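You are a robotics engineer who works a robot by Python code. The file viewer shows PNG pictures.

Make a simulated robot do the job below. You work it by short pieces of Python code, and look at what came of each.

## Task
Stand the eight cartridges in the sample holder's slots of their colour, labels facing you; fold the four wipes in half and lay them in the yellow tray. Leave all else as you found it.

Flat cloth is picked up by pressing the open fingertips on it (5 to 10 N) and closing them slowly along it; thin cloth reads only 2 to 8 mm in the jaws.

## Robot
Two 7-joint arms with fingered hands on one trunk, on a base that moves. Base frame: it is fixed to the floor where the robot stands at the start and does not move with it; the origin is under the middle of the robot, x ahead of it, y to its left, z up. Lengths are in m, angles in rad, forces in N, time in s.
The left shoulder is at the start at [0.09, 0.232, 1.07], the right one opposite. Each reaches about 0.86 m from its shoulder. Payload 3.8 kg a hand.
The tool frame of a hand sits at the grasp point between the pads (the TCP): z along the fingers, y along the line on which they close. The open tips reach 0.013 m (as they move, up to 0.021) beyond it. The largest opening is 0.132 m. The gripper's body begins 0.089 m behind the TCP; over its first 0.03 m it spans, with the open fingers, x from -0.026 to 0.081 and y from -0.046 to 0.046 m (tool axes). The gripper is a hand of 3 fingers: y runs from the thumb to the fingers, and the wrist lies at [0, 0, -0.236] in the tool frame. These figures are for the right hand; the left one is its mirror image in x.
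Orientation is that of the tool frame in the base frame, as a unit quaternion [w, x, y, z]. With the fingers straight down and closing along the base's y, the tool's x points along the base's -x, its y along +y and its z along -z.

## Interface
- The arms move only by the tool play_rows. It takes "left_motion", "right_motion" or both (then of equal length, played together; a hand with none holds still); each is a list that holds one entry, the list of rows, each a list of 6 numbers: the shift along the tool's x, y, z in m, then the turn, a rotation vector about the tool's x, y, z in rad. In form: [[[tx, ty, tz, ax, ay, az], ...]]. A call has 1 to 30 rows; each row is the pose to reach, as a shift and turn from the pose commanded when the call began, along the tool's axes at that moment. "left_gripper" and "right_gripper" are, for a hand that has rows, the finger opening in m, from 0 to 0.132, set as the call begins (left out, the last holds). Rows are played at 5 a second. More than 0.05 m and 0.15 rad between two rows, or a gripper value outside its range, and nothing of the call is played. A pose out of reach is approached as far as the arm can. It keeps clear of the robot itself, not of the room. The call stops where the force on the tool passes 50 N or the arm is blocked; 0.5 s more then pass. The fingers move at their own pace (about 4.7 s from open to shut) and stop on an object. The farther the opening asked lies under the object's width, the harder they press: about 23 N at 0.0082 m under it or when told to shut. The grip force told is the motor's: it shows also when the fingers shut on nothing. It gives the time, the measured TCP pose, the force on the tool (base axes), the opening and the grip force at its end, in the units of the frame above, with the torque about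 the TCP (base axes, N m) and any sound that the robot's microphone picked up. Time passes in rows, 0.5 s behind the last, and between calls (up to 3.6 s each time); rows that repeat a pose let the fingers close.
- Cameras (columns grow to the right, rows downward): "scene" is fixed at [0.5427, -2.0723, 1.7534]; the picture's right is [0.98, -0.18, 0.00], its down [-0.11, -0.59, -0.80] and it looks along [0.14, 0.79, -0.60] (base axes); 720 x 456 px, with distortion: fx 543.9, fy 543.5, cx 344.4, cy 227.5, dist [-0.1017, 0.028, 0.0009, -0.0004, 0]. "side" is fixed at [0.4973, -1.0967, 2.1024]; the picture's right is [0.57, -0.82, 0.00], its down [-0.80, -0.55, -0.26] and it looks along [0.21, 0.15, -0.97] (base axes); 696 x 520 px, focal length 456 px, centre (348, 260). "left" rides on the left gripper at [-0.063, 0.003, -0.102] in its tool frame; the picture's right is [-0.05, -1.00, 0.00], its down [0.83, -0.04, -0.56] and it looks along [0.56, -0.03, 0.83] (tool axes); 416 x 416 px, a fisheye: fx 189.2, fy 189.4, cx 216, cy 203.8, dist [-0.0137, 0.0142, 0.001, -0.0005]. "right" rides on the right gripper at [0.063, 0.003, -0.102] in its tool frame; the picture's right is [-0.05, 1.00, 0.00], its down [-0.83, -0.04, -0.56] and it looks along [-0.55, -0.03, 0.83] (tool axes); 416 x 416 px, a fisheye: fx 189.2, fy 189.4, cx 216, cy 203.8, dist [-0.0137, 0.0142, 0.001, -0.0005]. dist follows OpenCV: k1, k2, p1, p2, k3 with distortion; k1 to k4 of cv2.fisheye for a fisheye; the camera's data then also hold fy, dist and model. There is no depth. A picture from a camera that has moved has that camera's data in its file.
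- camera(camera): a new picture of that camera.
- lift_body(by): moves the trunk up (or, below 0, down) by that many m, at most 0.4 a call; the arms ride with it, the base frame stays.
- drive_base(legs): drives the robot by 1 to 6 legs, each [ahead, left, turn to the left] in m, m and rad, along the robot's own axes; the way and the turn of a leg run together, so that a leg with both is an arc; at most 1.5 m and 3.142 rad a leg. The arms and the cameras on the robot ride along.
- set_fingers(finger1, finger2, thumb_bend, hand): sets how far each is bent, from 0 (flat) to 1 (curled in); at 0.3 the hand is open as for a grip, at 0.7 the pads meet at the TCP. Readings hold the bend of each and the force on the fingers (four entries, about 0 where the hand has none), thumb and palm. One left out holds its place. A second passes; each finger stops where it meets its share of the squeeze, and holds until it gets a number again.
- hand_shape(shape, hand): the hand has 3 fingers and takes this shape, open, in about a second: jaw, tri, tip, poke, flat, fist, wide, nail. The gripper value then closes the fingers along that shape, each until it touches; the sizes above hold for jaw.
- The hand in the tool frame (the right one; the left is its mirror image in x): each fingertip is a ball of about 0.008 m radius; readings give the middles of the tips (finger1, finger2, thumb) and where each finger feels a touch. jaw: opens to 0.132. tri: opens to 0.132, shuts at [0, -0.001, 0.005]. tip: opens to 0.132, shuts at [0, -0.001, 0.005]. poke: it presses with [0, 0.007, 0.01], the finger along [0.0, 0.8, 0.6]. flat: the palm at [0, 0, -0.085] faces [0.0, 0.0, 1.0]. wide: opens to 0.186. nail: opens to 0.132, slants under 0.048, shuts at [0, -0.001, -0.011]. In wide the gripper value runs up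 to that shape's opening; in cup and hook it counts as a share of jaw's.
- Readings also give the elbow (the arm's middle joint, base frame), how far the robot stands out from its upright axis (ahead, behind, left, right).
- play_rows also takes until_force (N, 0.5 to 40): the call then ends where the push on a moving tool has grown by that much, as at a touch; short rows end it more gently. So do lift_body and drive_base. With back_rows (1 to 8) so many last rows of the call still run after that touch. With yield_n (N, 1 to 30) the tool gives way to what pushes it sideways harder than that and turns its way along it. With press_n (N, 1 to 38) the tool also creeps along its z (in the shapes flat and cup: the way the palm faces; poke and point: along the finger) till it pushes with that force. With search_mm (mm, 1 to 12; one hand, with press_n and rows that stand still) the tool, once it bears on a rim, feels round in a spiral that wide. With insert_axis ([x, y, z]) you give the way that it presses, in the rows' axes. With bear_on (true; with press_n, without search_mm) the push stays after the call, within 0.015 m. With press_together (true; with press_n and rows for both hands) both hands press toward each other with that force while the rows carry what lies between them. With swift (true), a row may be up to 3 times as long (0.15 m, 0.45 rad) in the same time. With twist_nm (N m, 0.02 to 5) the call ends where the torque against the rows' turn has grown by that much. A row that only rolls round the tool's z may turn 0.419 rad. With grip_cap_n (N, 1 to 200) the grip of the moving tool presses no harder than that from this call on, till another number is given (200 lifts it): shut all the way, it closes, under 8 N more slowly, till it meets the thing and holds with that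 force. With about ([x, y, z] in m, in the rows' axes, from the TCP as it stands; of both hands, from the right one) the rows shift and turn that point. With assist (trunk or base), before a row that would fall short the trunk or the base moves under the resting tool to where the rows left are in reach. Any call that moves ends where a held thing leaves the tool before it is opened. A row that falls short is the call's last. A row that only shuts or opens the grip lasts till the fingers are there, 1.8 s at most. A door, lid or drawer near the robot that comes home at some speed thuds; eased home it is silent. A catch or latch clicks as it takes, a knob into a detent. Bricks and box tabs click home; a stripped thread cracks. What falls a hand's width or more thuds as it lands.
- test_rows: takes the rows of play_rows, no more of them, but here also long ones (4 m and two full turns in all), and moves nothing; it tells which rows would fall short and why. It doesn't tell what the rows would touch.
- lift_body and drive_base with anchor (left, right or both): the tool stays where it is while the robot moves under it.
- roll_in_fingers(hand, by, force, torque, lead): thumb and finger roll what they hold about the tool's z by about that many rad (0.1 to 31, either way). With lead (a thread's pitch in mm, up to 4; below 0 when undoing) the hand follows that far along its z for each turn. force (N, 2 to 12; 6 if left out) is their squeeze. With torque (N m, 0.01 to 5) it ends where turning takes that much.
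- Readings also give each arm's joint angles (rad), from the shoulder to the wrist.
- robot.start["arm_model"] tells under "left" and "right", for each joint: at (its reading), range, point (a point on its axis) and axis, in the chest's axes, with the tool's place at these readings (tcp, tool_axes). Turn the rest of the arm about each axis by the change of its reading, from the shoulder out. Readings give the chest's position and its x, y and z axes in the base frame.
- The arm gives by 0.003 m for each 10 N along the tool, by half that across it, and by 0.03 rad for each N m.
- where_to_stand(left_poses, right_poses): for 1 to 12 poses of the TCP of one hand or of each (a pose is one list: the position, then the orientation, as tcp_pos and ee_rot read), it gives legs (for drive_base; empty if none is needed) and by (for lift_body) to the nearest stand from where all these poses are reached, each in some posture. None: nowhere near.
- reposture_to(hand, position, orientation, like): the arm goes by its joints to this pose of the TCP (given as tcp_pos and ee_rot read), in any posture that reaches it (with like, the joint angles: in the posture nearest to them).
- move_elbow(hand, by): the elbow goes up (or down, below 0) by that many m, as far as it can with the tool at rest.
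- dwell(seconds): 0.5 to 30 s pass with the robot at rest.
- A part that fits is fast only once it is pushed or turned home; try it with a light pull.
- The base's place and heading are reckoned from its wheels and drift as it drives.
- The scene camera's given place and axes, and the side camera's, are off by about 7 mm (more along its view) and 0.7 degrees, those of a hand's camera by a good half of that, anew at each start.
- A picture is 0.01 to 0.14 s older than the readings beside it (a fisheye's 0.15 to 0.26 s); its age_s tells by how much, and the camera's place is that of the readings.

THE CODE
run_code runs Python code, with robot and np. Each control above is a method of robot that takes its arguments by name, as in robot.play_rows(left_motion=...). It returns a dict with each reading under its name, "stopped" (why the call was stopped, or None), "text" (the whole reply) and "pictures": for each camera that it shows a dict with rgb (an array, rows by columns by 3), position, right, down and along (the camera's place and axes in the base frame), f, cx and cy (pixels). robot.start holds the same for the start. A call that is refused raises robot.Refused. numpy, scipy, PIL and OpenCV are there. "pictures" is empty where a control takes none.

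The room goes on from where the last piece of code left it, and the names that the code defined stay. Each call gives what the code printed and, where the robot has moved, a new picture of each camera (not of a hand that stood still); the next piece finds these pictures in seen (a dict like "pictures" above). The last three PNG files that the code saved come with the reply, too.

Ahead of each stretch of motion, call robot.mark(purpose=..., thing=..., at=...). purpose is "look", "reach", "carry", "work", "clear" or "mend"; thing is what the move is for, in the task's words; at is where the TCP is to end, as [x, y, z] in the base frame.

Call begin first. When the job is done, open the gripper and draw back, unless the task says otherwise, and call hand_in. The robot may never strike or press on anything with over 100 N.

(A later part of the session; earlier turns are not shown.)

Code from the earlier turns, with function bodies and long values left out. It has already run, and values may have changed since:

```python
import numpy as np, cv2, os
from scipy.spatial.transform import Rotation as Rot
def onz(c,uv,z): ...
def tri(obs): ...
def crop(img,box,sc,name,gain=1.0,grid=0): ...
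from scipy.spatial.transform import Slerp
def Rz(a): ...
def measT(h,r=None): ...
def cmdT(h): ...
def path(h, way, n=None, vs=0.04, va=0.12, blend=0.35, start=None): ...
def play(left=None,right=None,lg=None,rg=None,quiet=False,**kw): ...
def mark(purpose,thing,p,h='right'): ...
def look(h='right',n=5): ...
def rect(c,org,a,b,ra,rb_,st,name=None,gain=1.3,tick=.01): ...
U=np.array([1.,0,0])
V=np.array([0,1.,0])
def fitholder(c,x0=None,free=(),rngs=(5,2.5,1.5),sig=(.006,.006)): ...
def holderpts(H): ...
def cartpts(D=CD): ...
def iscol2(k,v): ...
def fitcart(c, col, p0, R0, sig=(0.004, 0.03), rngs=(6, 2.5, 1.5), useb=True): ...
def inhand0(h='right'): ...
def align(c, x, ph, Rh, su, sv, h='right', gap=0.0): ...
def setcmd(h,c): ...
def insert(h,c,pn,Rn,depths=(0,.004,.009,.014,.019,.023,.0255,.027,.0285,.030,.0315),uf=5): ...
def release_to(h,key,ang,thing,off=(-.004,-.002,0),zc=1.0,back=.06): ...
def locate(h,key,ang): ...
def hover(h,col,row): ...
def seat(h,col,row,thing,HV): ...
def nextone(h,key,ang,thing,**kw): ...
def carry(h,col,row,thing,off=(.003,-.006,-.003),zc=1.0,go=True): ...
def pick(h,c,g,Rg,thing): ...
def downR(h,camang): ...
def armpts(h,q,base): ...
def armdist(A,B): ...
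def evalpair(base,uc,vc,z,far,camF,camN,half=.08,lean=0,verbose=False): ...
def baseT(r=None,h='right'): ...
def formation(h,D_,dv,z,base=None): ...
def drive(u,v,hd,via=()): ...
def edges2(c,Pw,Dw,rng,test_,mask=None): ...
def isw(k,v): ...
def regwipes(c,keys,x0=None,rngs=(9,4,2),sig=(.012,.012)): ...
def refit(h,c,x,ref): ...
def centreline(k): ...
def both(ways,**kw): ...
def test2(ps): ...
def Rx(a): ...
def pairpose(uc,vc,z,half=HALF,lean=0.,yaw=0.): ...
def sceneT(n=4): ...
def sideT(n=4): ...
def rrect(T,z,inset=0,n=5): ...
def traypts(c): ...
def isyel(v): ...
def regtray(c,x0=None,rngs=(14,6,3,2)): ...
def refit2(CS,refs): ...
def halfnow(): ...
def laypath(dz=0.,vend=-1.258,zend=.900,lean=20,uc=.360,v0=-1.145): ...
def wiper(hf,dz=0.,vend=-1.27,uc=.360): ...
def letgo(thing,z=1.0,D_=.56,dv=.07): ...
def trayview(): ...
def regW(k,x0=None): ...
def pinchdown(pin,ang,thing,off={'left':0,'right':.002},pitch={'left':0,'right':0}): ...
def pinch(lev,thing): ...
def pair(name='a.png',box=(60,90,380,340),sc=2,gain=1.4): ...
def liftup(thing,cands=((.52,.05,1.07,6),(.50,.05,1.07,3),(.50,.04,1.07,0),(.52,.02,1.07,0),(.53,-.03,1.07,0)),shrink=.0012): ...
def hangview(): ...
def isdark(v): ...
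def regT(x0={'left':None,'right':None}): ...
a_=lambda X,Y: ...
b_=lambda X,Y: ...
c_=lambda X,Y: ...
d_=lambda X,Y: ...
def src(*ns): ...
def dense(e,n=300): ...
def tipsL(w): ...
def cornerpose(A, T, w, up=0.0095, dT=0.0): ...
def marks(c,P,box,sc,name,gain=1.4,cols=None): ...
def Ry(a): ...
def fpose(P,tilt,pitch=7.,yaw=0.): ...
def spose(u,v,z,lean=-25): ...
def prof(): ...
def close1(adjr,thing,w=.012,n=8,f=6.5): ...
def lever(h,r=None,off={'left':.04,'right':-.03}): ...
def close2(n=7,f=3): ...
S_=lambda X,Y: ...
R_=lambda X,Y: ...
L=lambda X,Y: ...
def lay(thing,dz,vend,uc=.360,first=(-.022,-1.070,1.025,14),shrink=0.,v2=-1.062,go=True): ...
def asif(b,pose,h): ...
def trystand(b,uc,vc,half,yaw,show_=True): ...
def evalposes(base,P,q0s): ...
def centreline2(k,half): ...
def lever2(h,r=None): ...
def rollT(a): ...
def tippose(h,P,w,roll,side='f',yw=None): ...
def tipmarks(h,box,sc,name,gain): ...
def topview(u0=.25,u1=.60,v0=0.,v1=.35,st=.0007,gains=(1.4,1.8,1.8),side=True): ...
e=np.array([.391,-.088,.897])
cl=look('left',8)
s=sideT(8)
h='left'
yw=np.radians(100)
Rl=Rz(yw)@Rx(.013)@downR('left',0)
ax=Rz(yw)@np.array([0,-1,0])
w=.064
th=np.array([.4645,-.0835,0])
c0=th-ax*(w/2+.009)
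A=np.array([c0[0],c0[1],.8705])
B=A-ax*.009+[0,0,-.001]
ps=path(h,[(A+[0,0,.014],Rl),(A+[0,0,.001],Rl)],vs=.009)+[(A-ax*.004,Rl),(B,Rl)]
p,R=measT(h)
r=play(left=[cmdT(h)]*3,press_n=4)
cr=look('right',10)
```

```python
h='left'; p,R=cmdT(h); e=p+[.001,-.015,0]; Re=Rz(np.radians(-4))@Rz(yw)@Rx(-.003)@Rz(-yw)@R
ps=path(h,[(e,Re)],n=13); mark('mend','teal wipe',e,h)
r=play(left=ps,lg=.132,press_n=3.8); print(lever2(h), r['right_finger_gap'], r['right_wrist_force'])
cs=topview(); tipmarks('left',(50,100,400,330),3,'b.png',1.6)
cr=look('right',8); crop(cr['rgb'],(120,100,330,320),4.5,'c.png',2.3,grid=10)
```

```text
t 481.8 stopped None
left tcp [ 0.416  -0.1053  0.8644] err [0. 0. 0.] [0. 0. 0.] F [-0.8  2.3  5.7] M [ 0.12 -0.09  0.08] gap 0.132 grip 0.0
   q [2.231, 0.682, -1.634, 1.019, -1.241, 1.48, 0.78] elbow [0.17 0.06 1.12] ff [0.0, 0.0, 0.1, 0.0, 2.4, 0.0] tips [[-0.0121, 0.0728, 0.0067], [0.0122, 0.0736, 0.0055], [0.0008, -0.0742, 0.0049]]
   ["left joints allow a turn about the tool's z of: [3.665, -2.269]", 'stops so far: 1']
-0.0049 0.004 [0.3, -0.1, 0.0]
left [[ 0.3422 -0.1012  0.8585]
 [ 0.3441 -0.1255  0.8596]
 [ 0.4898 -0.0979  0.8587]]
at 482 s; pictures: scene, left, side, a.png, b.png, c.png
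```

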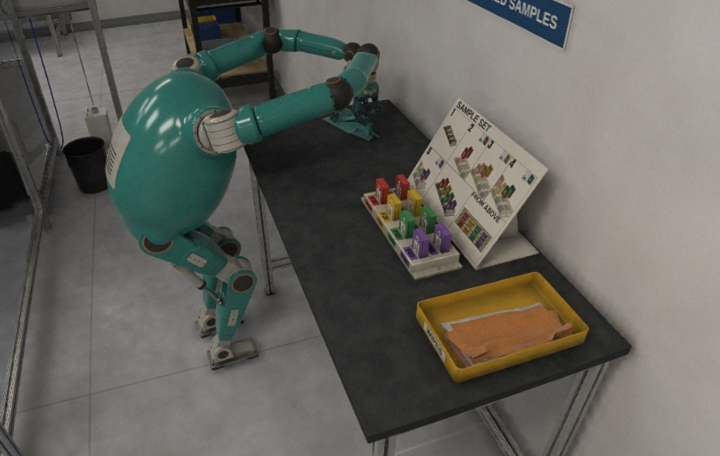

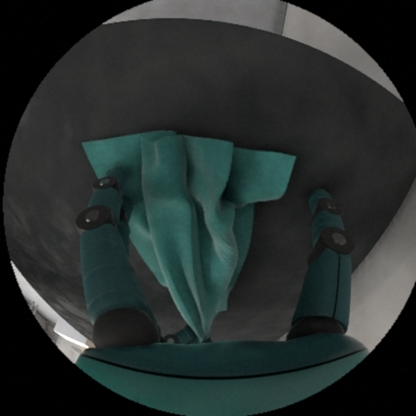

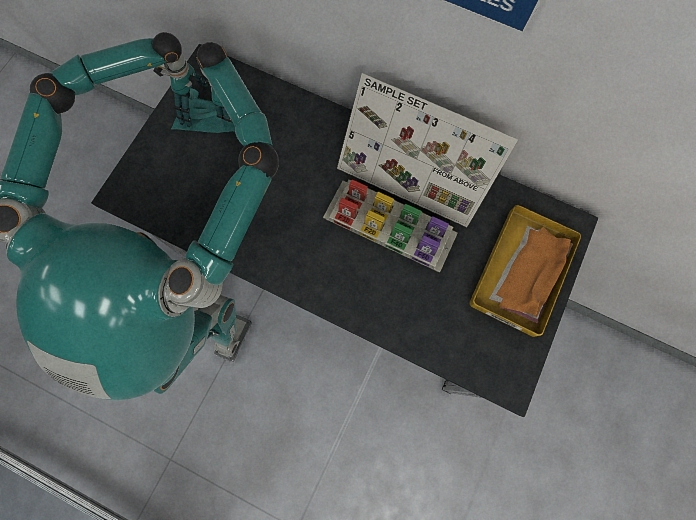

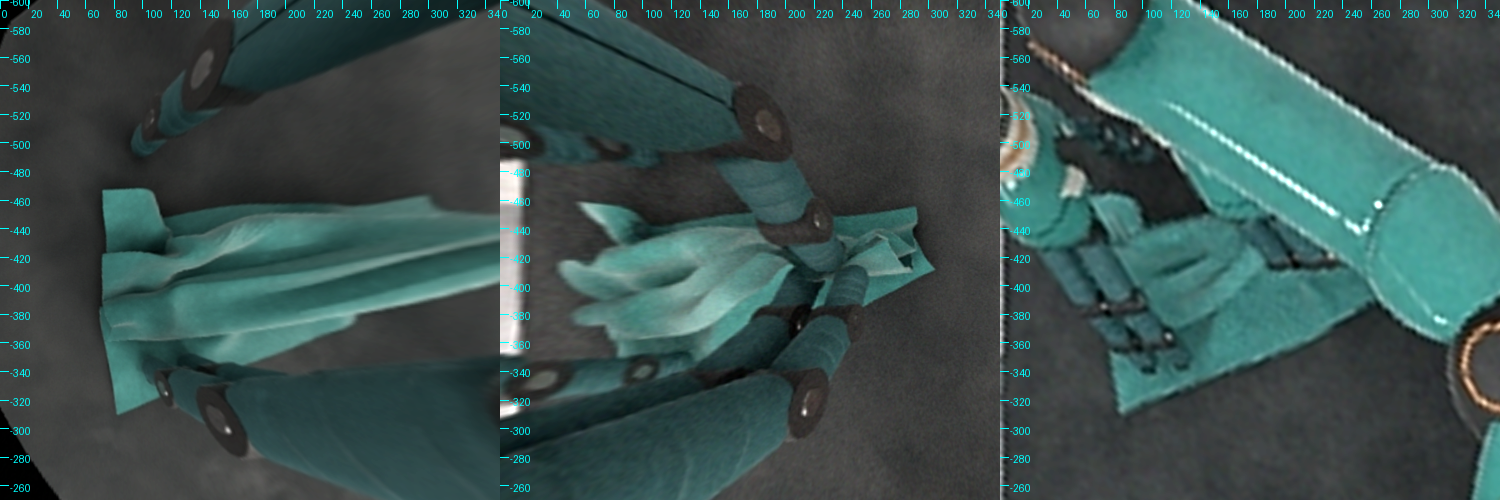

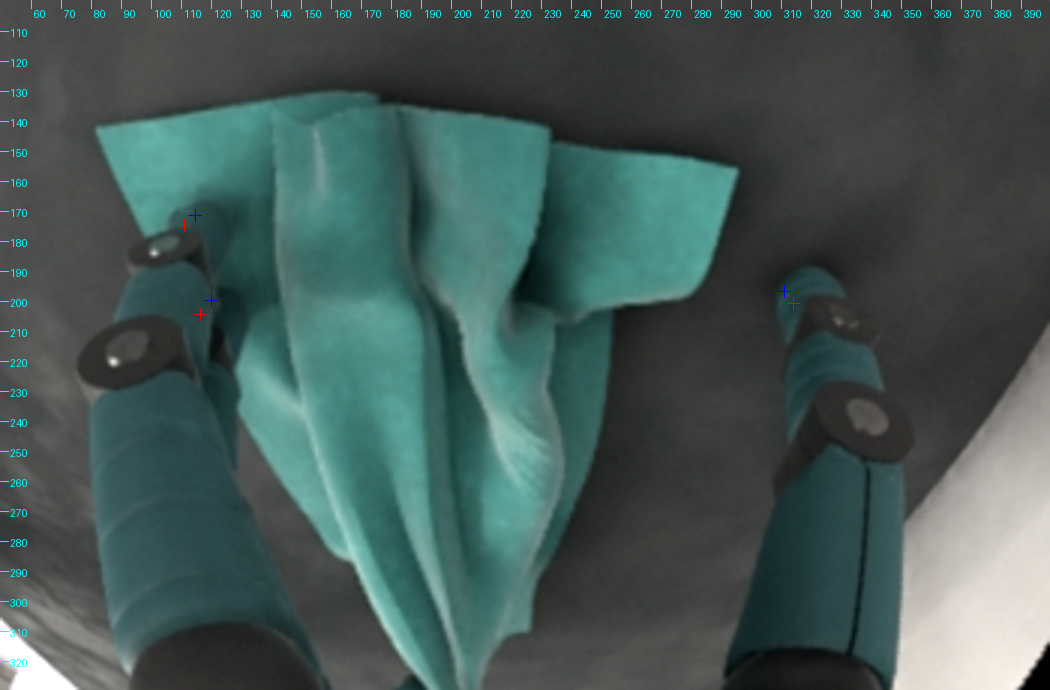

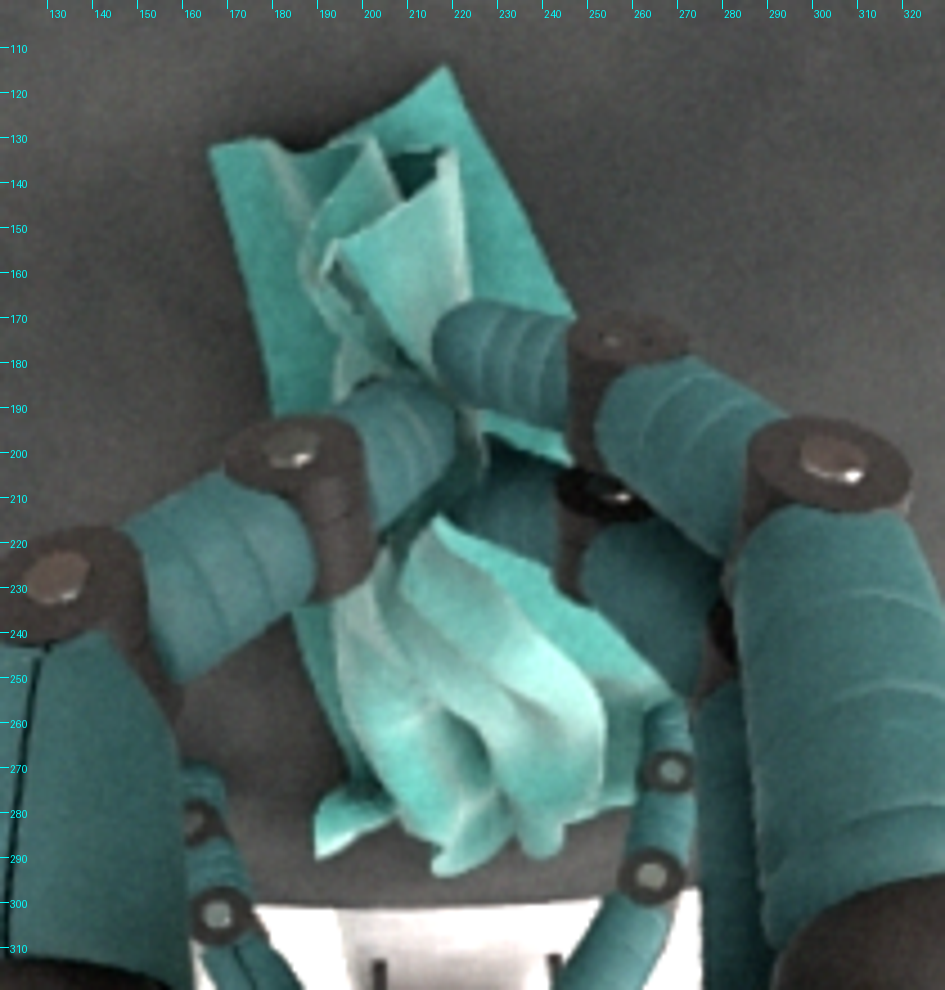

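```python
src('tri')
cl=look('left',6); cr=look('right',8)
print(tri([cl,cr],[(295.5,155.5),(189.5,290)]))
for q in [(295.5,155.5),(280,198),(234,147),(240,205),(232,141),(141,137),(82,142)]: print(q,onz(cl,np.array([q]),.853)[0].round(4))
crop(cl['rgb'],(205,130,315,240),8,'a.png',1.8,grid=10)
```

```text
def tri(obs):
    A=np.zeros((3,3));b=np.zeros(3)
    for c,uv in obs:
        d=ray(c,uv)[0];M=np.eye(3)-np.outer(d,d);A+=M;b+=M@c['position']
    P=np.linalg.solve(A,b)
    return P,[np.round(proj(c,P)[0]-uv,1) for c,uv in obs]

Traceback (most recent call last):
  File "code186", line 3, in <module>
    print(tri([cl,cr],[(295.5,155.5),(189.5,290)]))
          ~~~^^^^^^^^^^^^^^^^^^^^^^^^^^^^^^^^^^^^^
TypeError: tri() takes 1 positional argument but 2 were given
at 482 s; pictures: none, as the robot has not moved
```

```python
print(tri([(cl,np.array([295.5,155.5])),(cr,np.array([189.5,290]))]))
for q in [(295.5,155.5),(280,198),(234,147),(240,205),(232,141),(141,137),(82,142)]: print(q,onz(cl,np.array([q]),.853)[0].round(4))
crop(cl['rgb'],(205,130,315,240),8,'a.png',1.8,grid=10)
```

```text
(array([ 0.4595, -0.069 ,  0.8574]), [array([-4.2, -1. ]), array([-1.7,  0.7])])
(295.5, 155.5) [ 0.4648 -0.07    0.853 ]
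(280, 198) [ 0.4645 -0.1038  0.853 ]
(234, 147) [ 0.4232 -0.0732  0.853 ]
(240, 205) [ 0.4364 -0.1147  0.853 ]
(232, 141) [ 0.4213 -0.0696  0.853 ]
(141, 137) [ 0.3637 -0.0743  0.853 ]
(82, 142) [ 0.3145 -0.0799  0.853 ]
at 482 s; pictures: a.png
```

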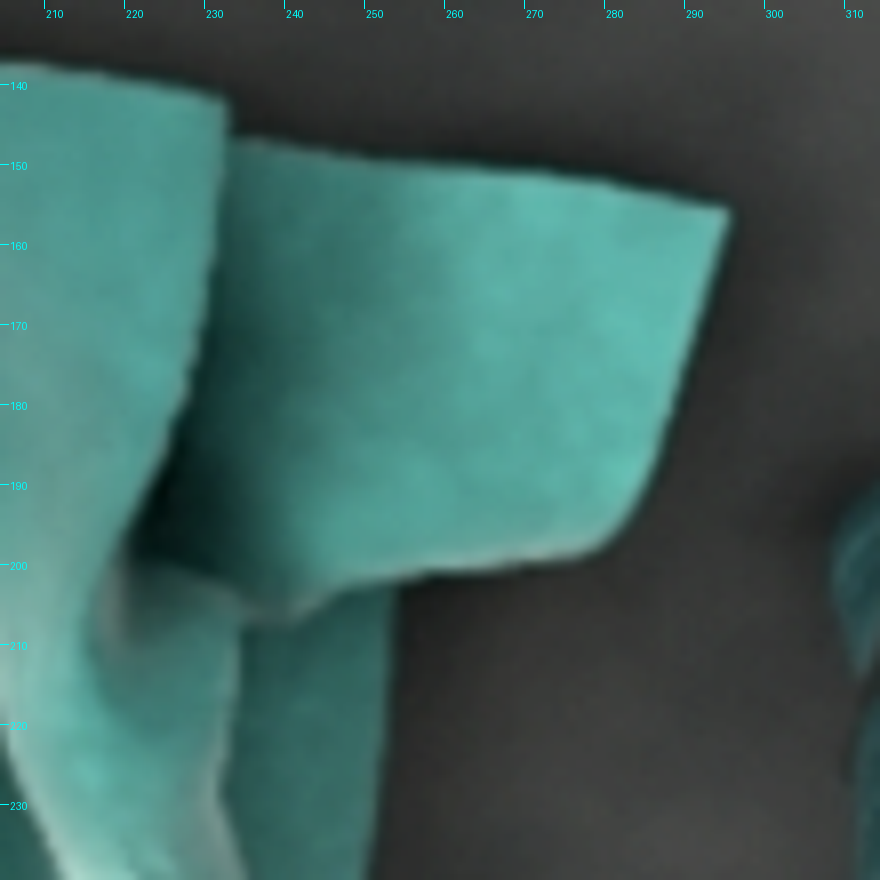

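```python
h='left'; yw=np.radians(98); Rl=Rz(yw)@Rx(.012)@downR('left',0); ax=Rz(yw)@np.array([0,-1,0])
w=.076; th=np.array([.441,-.087,0]); c0=th-ax*(w/2+.009); A=np.array([c0[0],c0[1],.871]); print(A,c0-ax*(w/2+.008))
p,R=cmdT(h); mark('mend','teal wipe',A,h)
r=play(left=[(p+[0,0,.008],R),(p+[0,0,.017],R)],quiet=True)
ps=path(h,[(A+[0,0,.018],Rl)],n=9)+[(A+[0,0,.014],Rl),(A+[0,0,.007],Rl),(A+[0,0,.002],Rl)]
r=play(left=ps,lg=w,quiet=True); p,R=measT(h); print(r['stopped'],r['left_wrist_force'],(np.array(r[h+'_fingertips'])@R.T+p).round(4))
r=play(left=[cmdT(h)]*4,press_n=4.5); print(lever2(h))
tipmarks('left',(70,110,340,300),4,'b.png',1.6)
```

```text
[ 0.3945 -0.0935  0.871 ] [ 0.3489 -0.0999  0.    ]
None [-0.4, -0.5, 0.5] [[ 0.347  -0.0886  0.8666]
 [ 0.35   -0.1124  0.8657]
 [ 0.4415 -0.0885  0.8645]]
t 486.6 stopped None
left tcp [ 0.3944 -0.094   0.8652] err [0. 0. 0.] [0. 0. 0.] F [-0.2 -0.6  2. ] M [ 0.15 -0.11  0.02] gap 0.0766 grip 0.1
   q [2.232, 0.782, -1.628, 1.189, -1.248, 1.454, 0.874] elbow [0.16 0.09 1.13] ff [0.0, 0.0, 0.0, 0.1, 0.0, 0.1] tips [[-0.0122, 0.0462, 0.0046], [0.0118, 0.0465, 0.0056], [-0.0005, -0.0472, 0.004]]
   ["left joints allow a turn about the tool's z of: [3.84, -2.443]", 'stops so far: 1']
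-0.0235
left [[ 0.3469 -0.0882  0.8612]
 [ 0.3498 -0.1121  0.8603]
 [ 0.441  -0.0871  0.8606]]
at 487 s; pictures: scene, left, side, b.png
```

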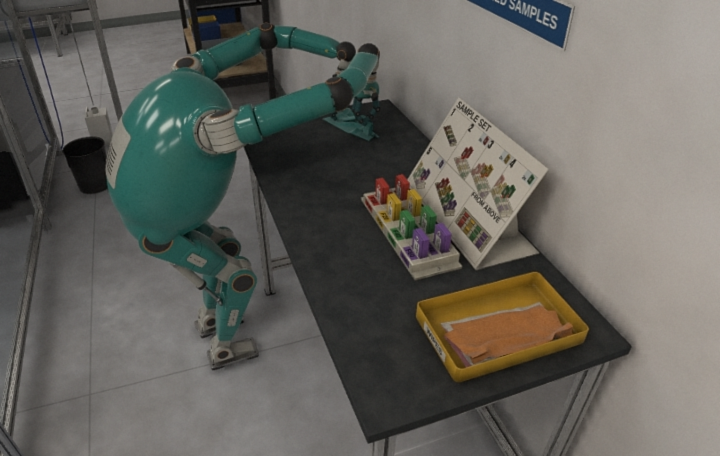

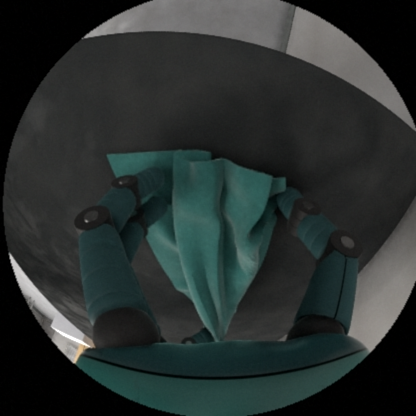

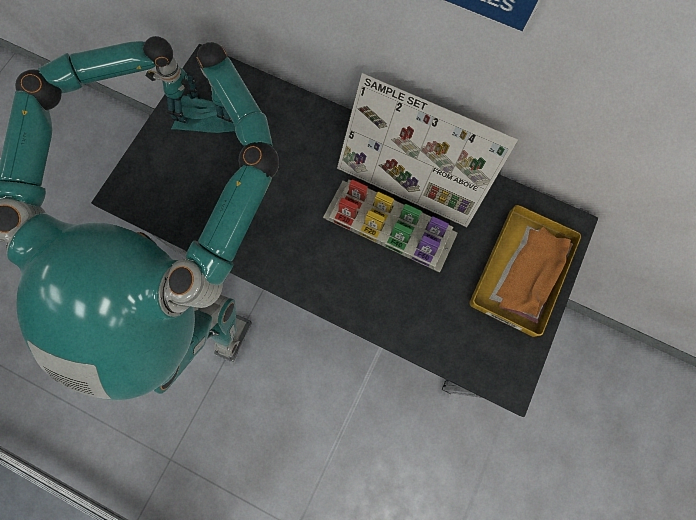

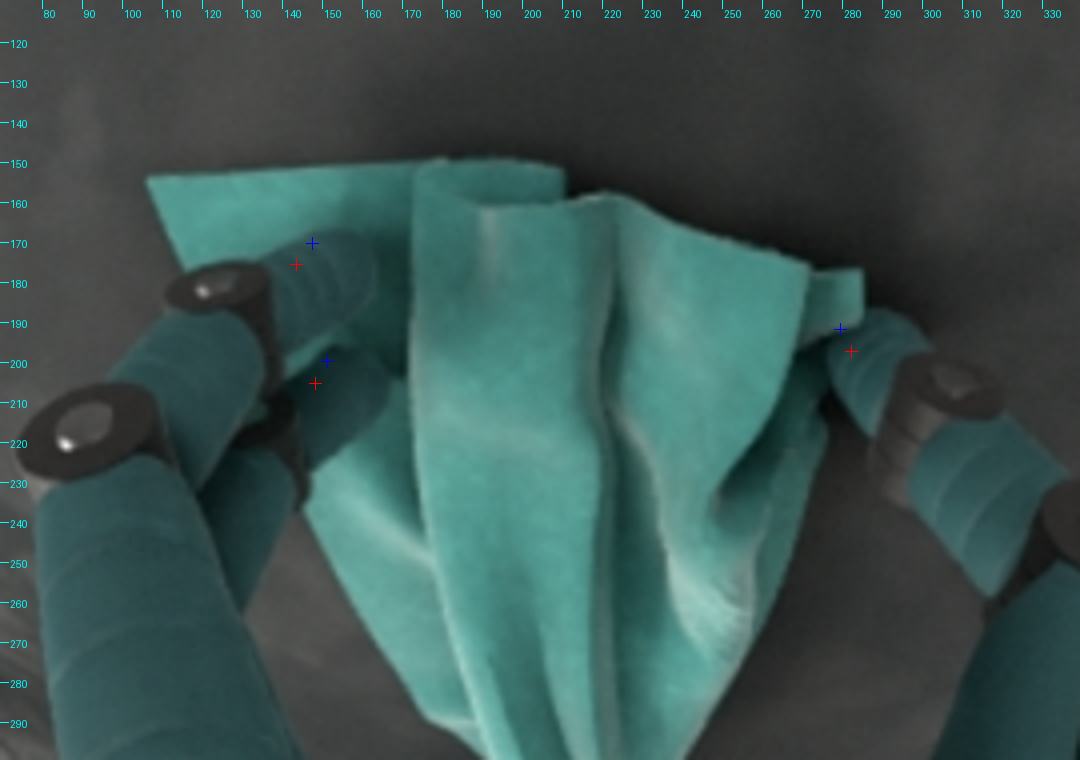

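```python
cl=look('left',8); crop(cl['rgb'],(215,145,315,255),8,'a.png',2.0,grid=10)
cr=look('right',10); crop(cr['rgb'],(165,235,285,310),9,'b.png',2.3,grid=10)
cs=topview(); os.rename('a.png','c.png'); crop(cl['rgb'],(215,145,315,255),8,'a.png',2.0,grid=10)
```

```text
at 487 s; pictures: b.png, c.png, a.png
```

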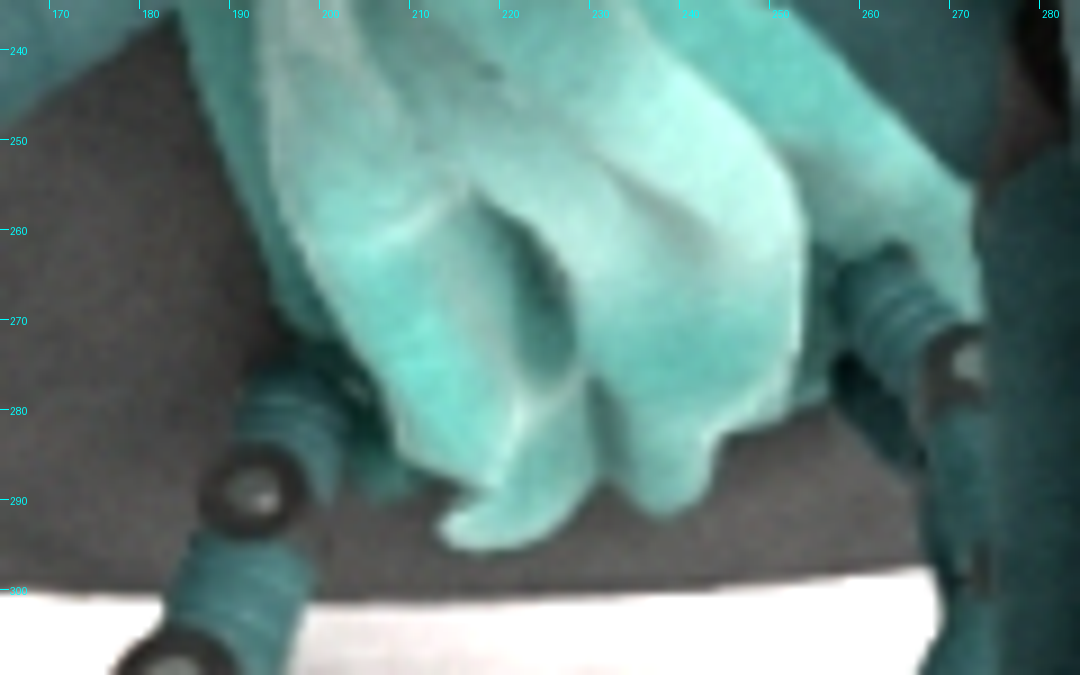

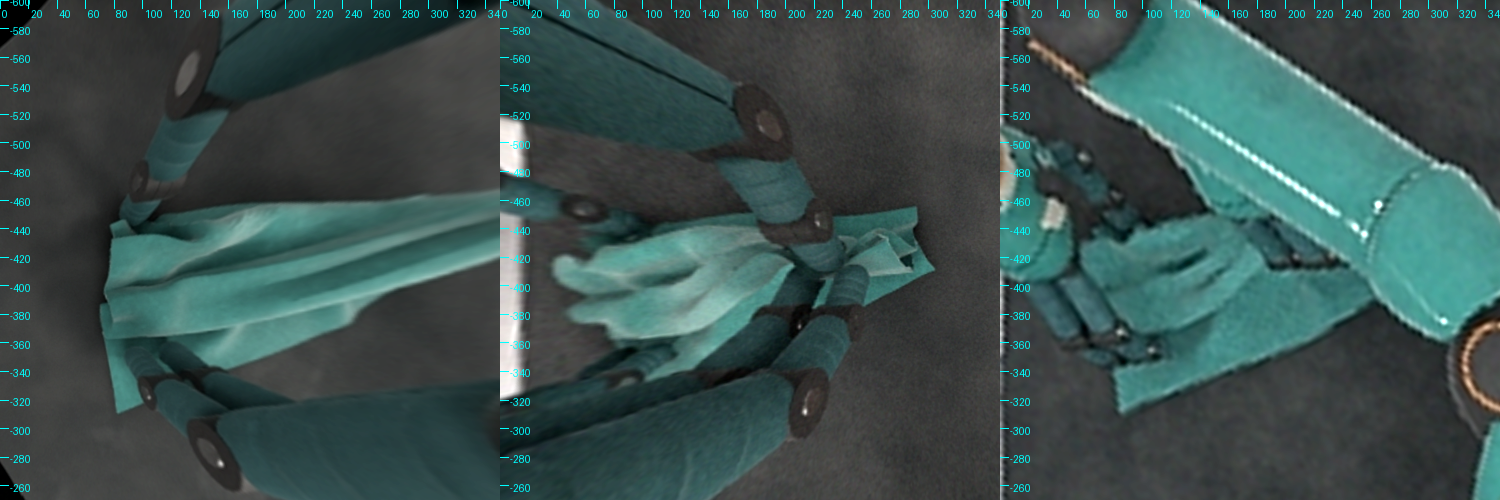

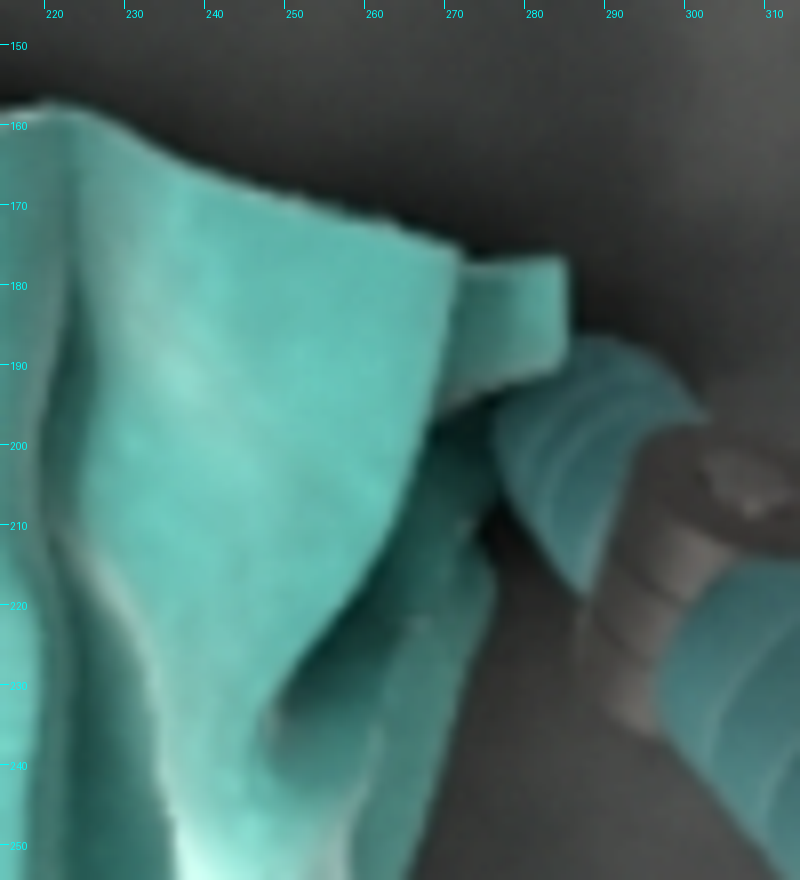

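```python
h='left'; p,R=cmdT(h); e=p+[-.028,-.008,0]; Re=Rz(np.radians(4))@Rz(yw)@Rx(-.004)@Rz(-yw)@R
ps=path(h,[(e,Re)],n=11); mark('mend','teal wipe',e,h)
r=play(left=ps,lg=.132,press_n=4.5); print(lever2(h), r['right_finger_gap'], r['right_wrist_force'])
cs=topview(.22,.57); tipmarks('left',(50,100,400,330),3,'b.png',1.6)
cr=look('right',8); crop(cr['rgb'],(120,100,330,320),4.5,'c.png',2.3,grid=10)
```

```text
t 489.7 stopped None
left tcp [ 0.3673 -0.1023  0.8631] err [0. 0. 0.] [0. 0. 0.] F [ 1.9 -0.1  4.3] M [ 0.17 -0.15  0.03] gap 0.132 grip 0.1
   q [2.246, 0.834, -1.635, 1.354, -1.26, 1.422, 1.051] elbow [0.15 0.1  1.13] ff [0.0, 0.0, 0.0, 0.0, 2.4, 0.1] tips [[-0.0123, 0.0741, 0.0046], [0.0122, 0.074, 0.0046], [-0.0005, -0.0764, 0.004]]
   ["left joints allow a turn about the tool's z of: [4.014, -2.269]", 'stops so far: 1']
-0.0127 0.004 [-0.2, 0.0, -0.1]
left [[ 0.2922 -0.1052  0.859 ]
 [ 0.2973 -0.1292  0.859 ]
 [ 0.442  -0.0864  0.8585]]
at 495 s; pictures: scene, left, side, a.png, b.png, c.png
```

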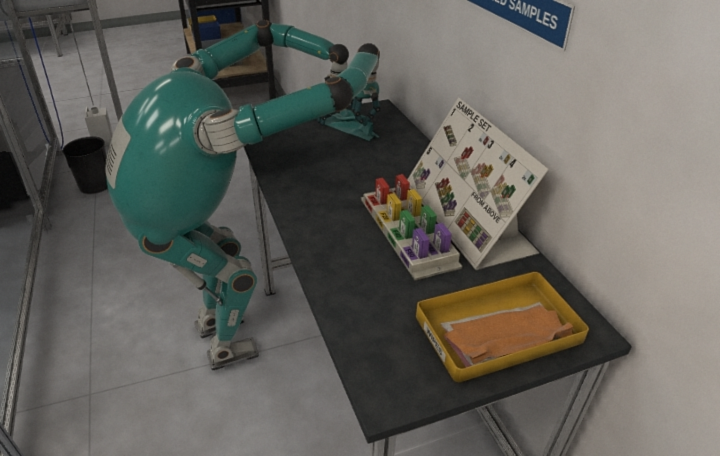

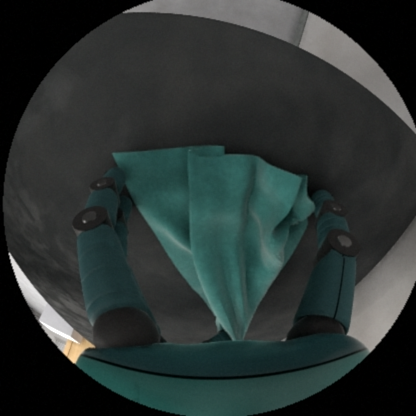

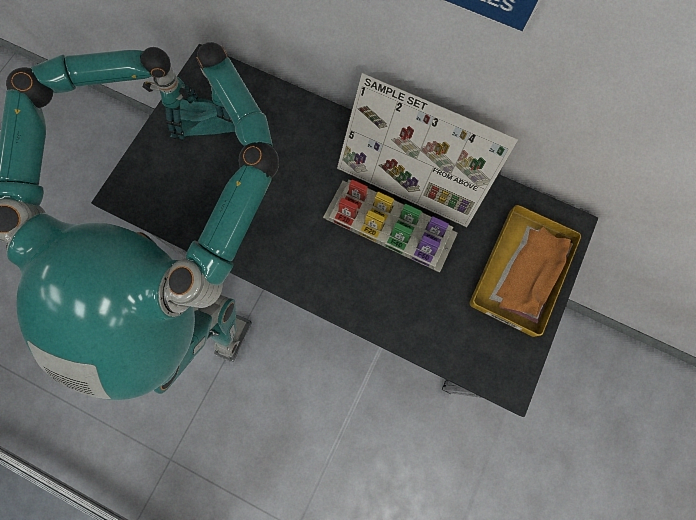

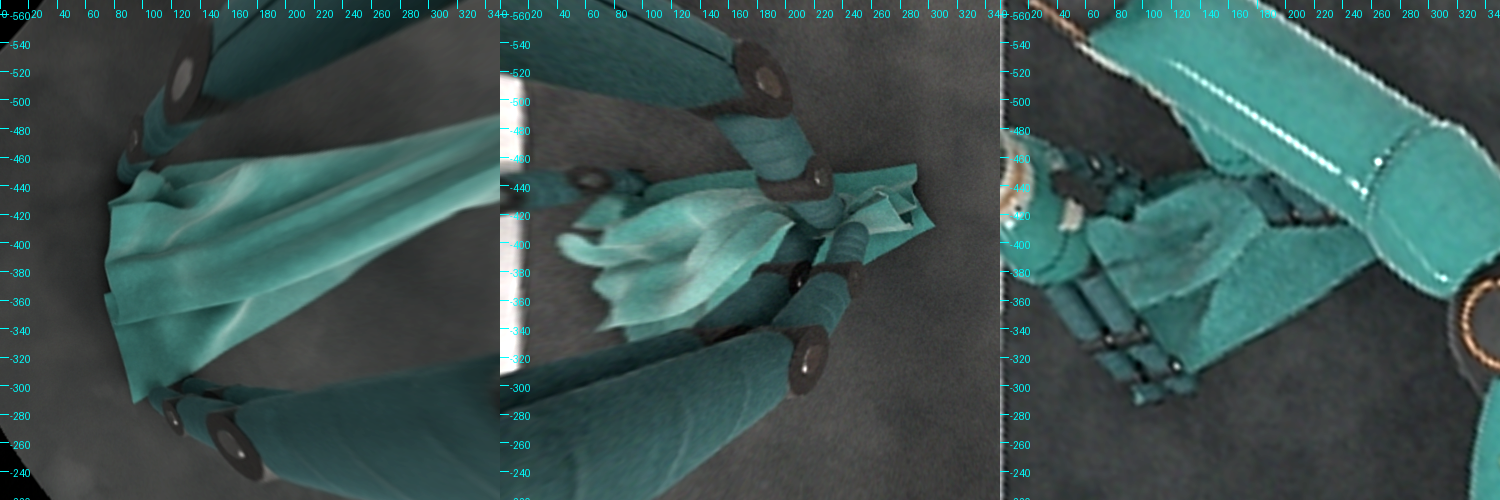

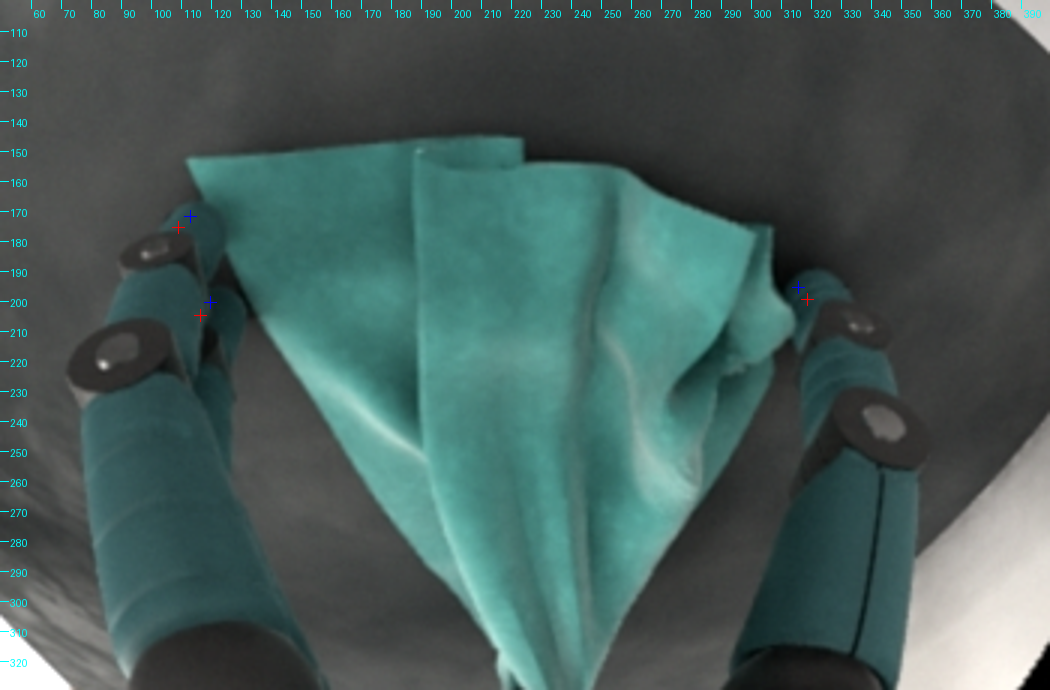

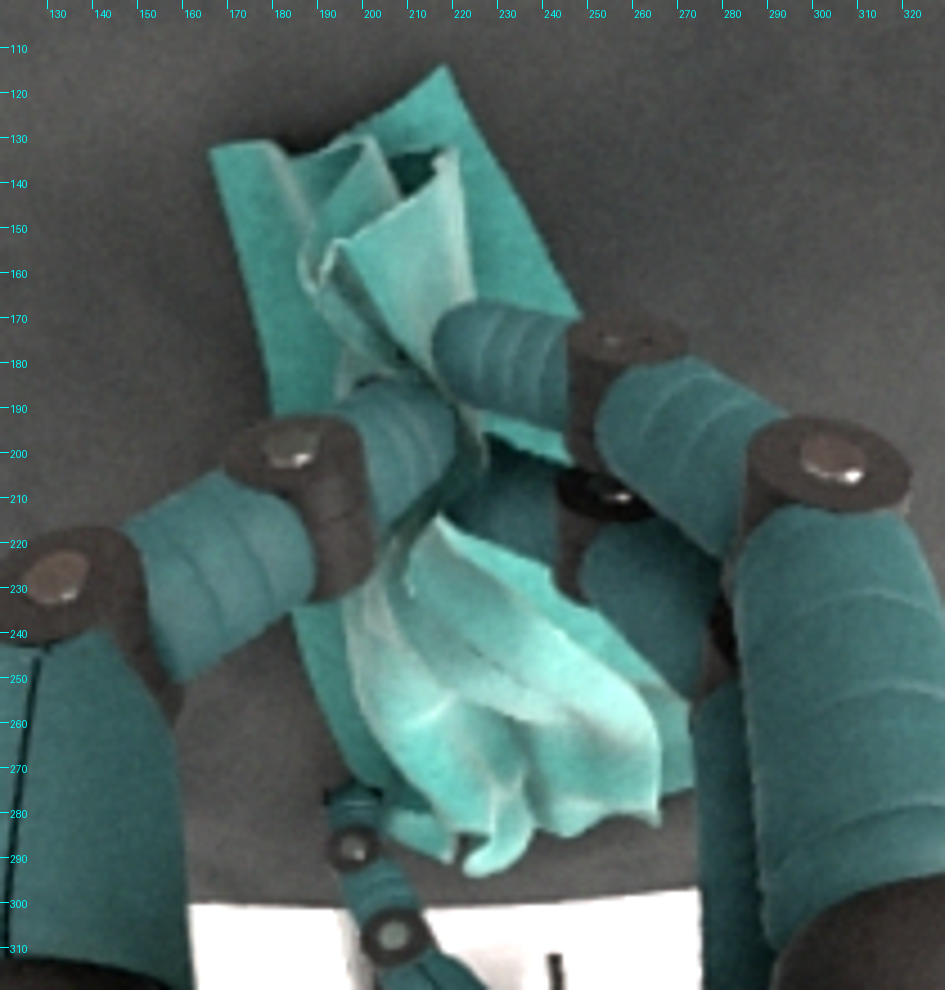

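```python
h='left'; yw=np.radians(104); Rl=Rz(yw)@Rx(.012)@downR('left',0); ax=Rz(yw)@np.array([0,-1,0])
w=.058; fm=np.array([.330,-.116,0]); c0=fm+ax*(w/2+.008); A=np.array([c0[0],c0[1],.872]); print(A,c0+ax*(w/2+.009))
p,R=cmdT(h); mark('mend','teal wipe',A,h)
r=play(left=[(p+[0,0,.010],R),(p+[0,0,.028],R)],quiet=True)
ps=path(h,[(A+[0,0,.030],Rl)],n=5); ps+=[ps[-1]]*6
r=play(left=ps+[(A+[0,0,.027],Rl),(A+[0,0,.018],Rl),(A+[0,0,.009],Rl),(A+[0,0,.002],Rl)],lg=w,quiet=True); p,R=measT(h); print(r['stopped'],r['left_wrist_force'],(np.array(r[h+'_fingertips'])@R.T+p).round(4))
r=play(left=[cmdT(h)]*5,press_n=4.5); print(lever2(h))
tipmarks('left',(90,110,340,300),4,'b.png',1.6)
cr=look('right',10); crop(cr['rgb'],(175,225,295,310),9,'a.png',2.3,grid=10)
```

```text
[ 0.3659 -0.107   0.872 ] [ 0.4028 -0.0979  0.    ]
None [-0.2, -0.5, 0.4] [[ 0.3273 -0.1034  0.868 ]
 [ 0.3317 -0.1276  0.867 ]
 [ 0.4025 -0.0974  0.8683]]
t 500.3 stopped None
left tcp [ 0.3649 -0.1074  0.8661] err [0. 0. 0.] [0. 0. 0.] F [-0.2 -0.2  2.3] M [ 0.09 -0.19  0.03] gap 0.0583 grip 0.1
   q [2.25, 0.831, -1.627, 1.361, -1.26, 1.429, 1.107] elbow [0.15 0.1  1.14] ff [0.0, 0.0, 0.0, 0.1, 0.1, 0.0] tips [[-0.0122, 0.0356, 0.0047], [0.0123, 0.0372, 0.0057], [0.0, -0.0379, 0.0036]]
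   ["left joints allow a turn about the tool's z of: [4.014, -1.92]", 'stops so far: 1']
-0.0558
left [[ 0.3274 -0.1043  0.8616]
 [ 0.3318 -0.1285  0.8606]
 [ 0.4016 -0.0981  0.8623]]
at 504 s; pictures: scene, left, side, b.png, a.png
```

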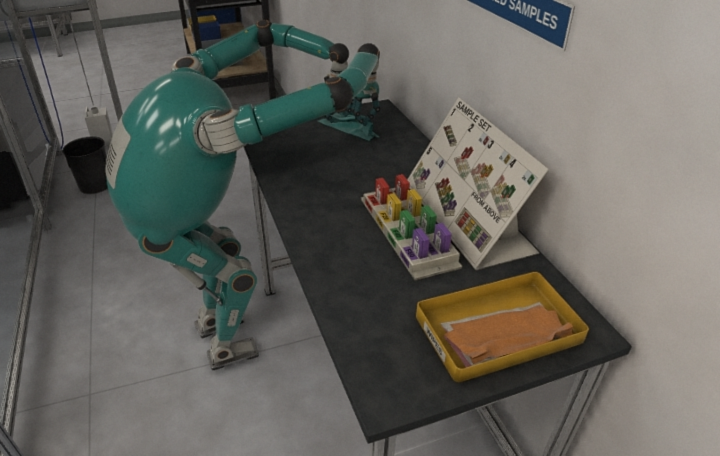

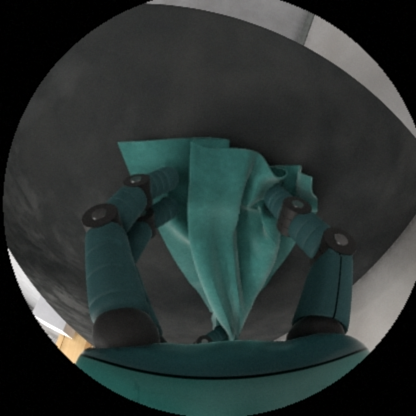

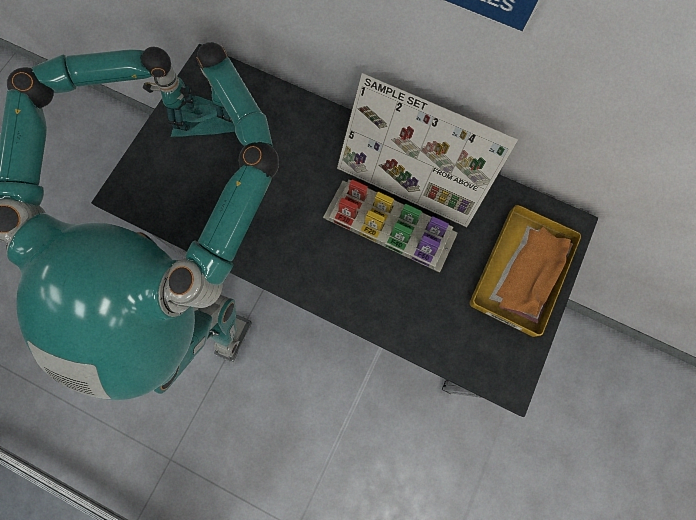

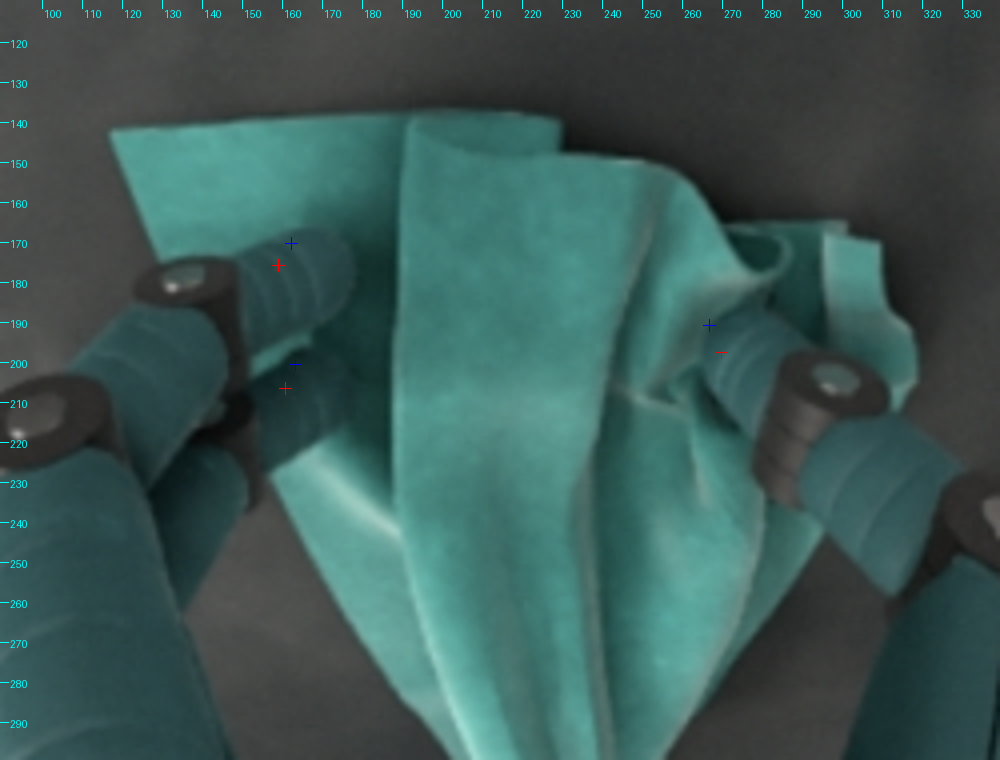

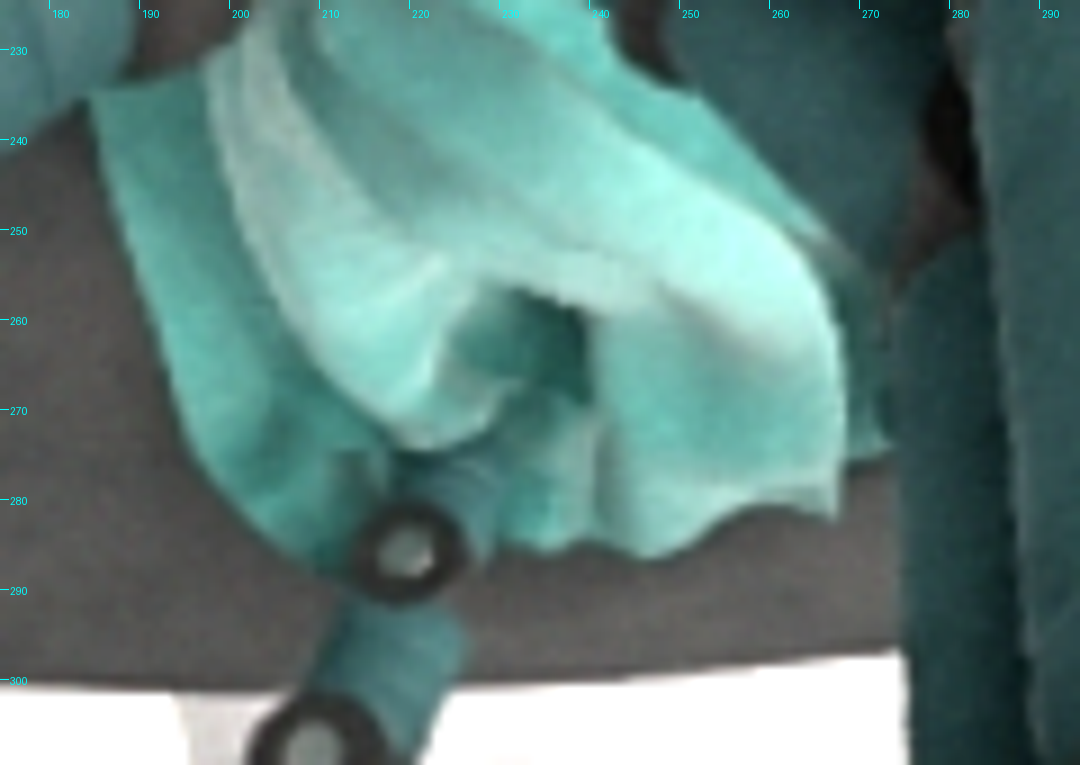

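```python
h='left'; p,R=cmdT(h); R1=Rz(yw)@Rx(-.016)@Rz(-yw)@R; mark('mend','teal wipe',np.array([.402,-.107,.865]),h)
r=play(left=[(p,R1)]*3,press_n=5,quiet=True); print(r['left_wrist_force'],lever2(h))
p,R=cmdT(h); fm=p-ax*.037; y2=np.radians(98); ax2=Rz(y2)@np.array([0,-1,0]); e=fm+ax2*.074+[.001,0,0]; Re=Rz(y2-yw)@Rz(yw)@Rx(.002)@Rz(-yw)@R; print(e)
n=13; ps=[(p+(e-p)*s,Slerp([0,1],Rot.from_matrix([R,Re]))(s).as_matrix()) for s in np.linspace(0,1,n+1)[1:]]+[(e,Re)]
r=play(left=ps,lg=.132,press_n=4.8); print(lever2(h), r['right_finger_gap'], r['right_wrist_force'])
cs=topview(.22,.57); tipmarks('left',(50,100,400,330),3,'b.png',1.6)
cr=look('right',8); crop(cr['rgb'],(120,100,330,320),4.5,'c.png',2.3,grid=10)
```

```text
[0.0, 0.3, 5.6] 0.0075
[ 0.4028 -0.1061  0.8657]
t 508.6 stopped None
left tcp [ 0.4012 -0.1063  0.8647] err [0. 0. 0.] [0. 0. 0.] F [-4.4 -0.2  5.5] M [ 0.11 -0.29  0.09] gap 0.1318 grip 0.0
   q [2.225, 0.74, -1.611, 1.148, -1.272, 1.459, 0.887] elbow [0.16 0.07 1.12] ff [0.1, 0.1, 0.1, 0.1, 0.0, 0.0] tips [[-0.0117, 0.0734, 0.0049], [0.0122, 0.0738, 0.0049], [-0.0003, -0.0748, 0.0046]]
   ["left joints allow a turn about the tool's z of: [3.84, -2.443]", 'stops so far: 1']
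-0.0502 0.004 [0.0, -0.3, 0.3]
left [[ 0.3269 -0.1052  0.8595]
 [ 0.33   -0.129   0.8595]
 [ 0.4752 -0.0952  0.8604]]
at 509 s; pictures: scene, left, side, a.png, b.png, c.png
```

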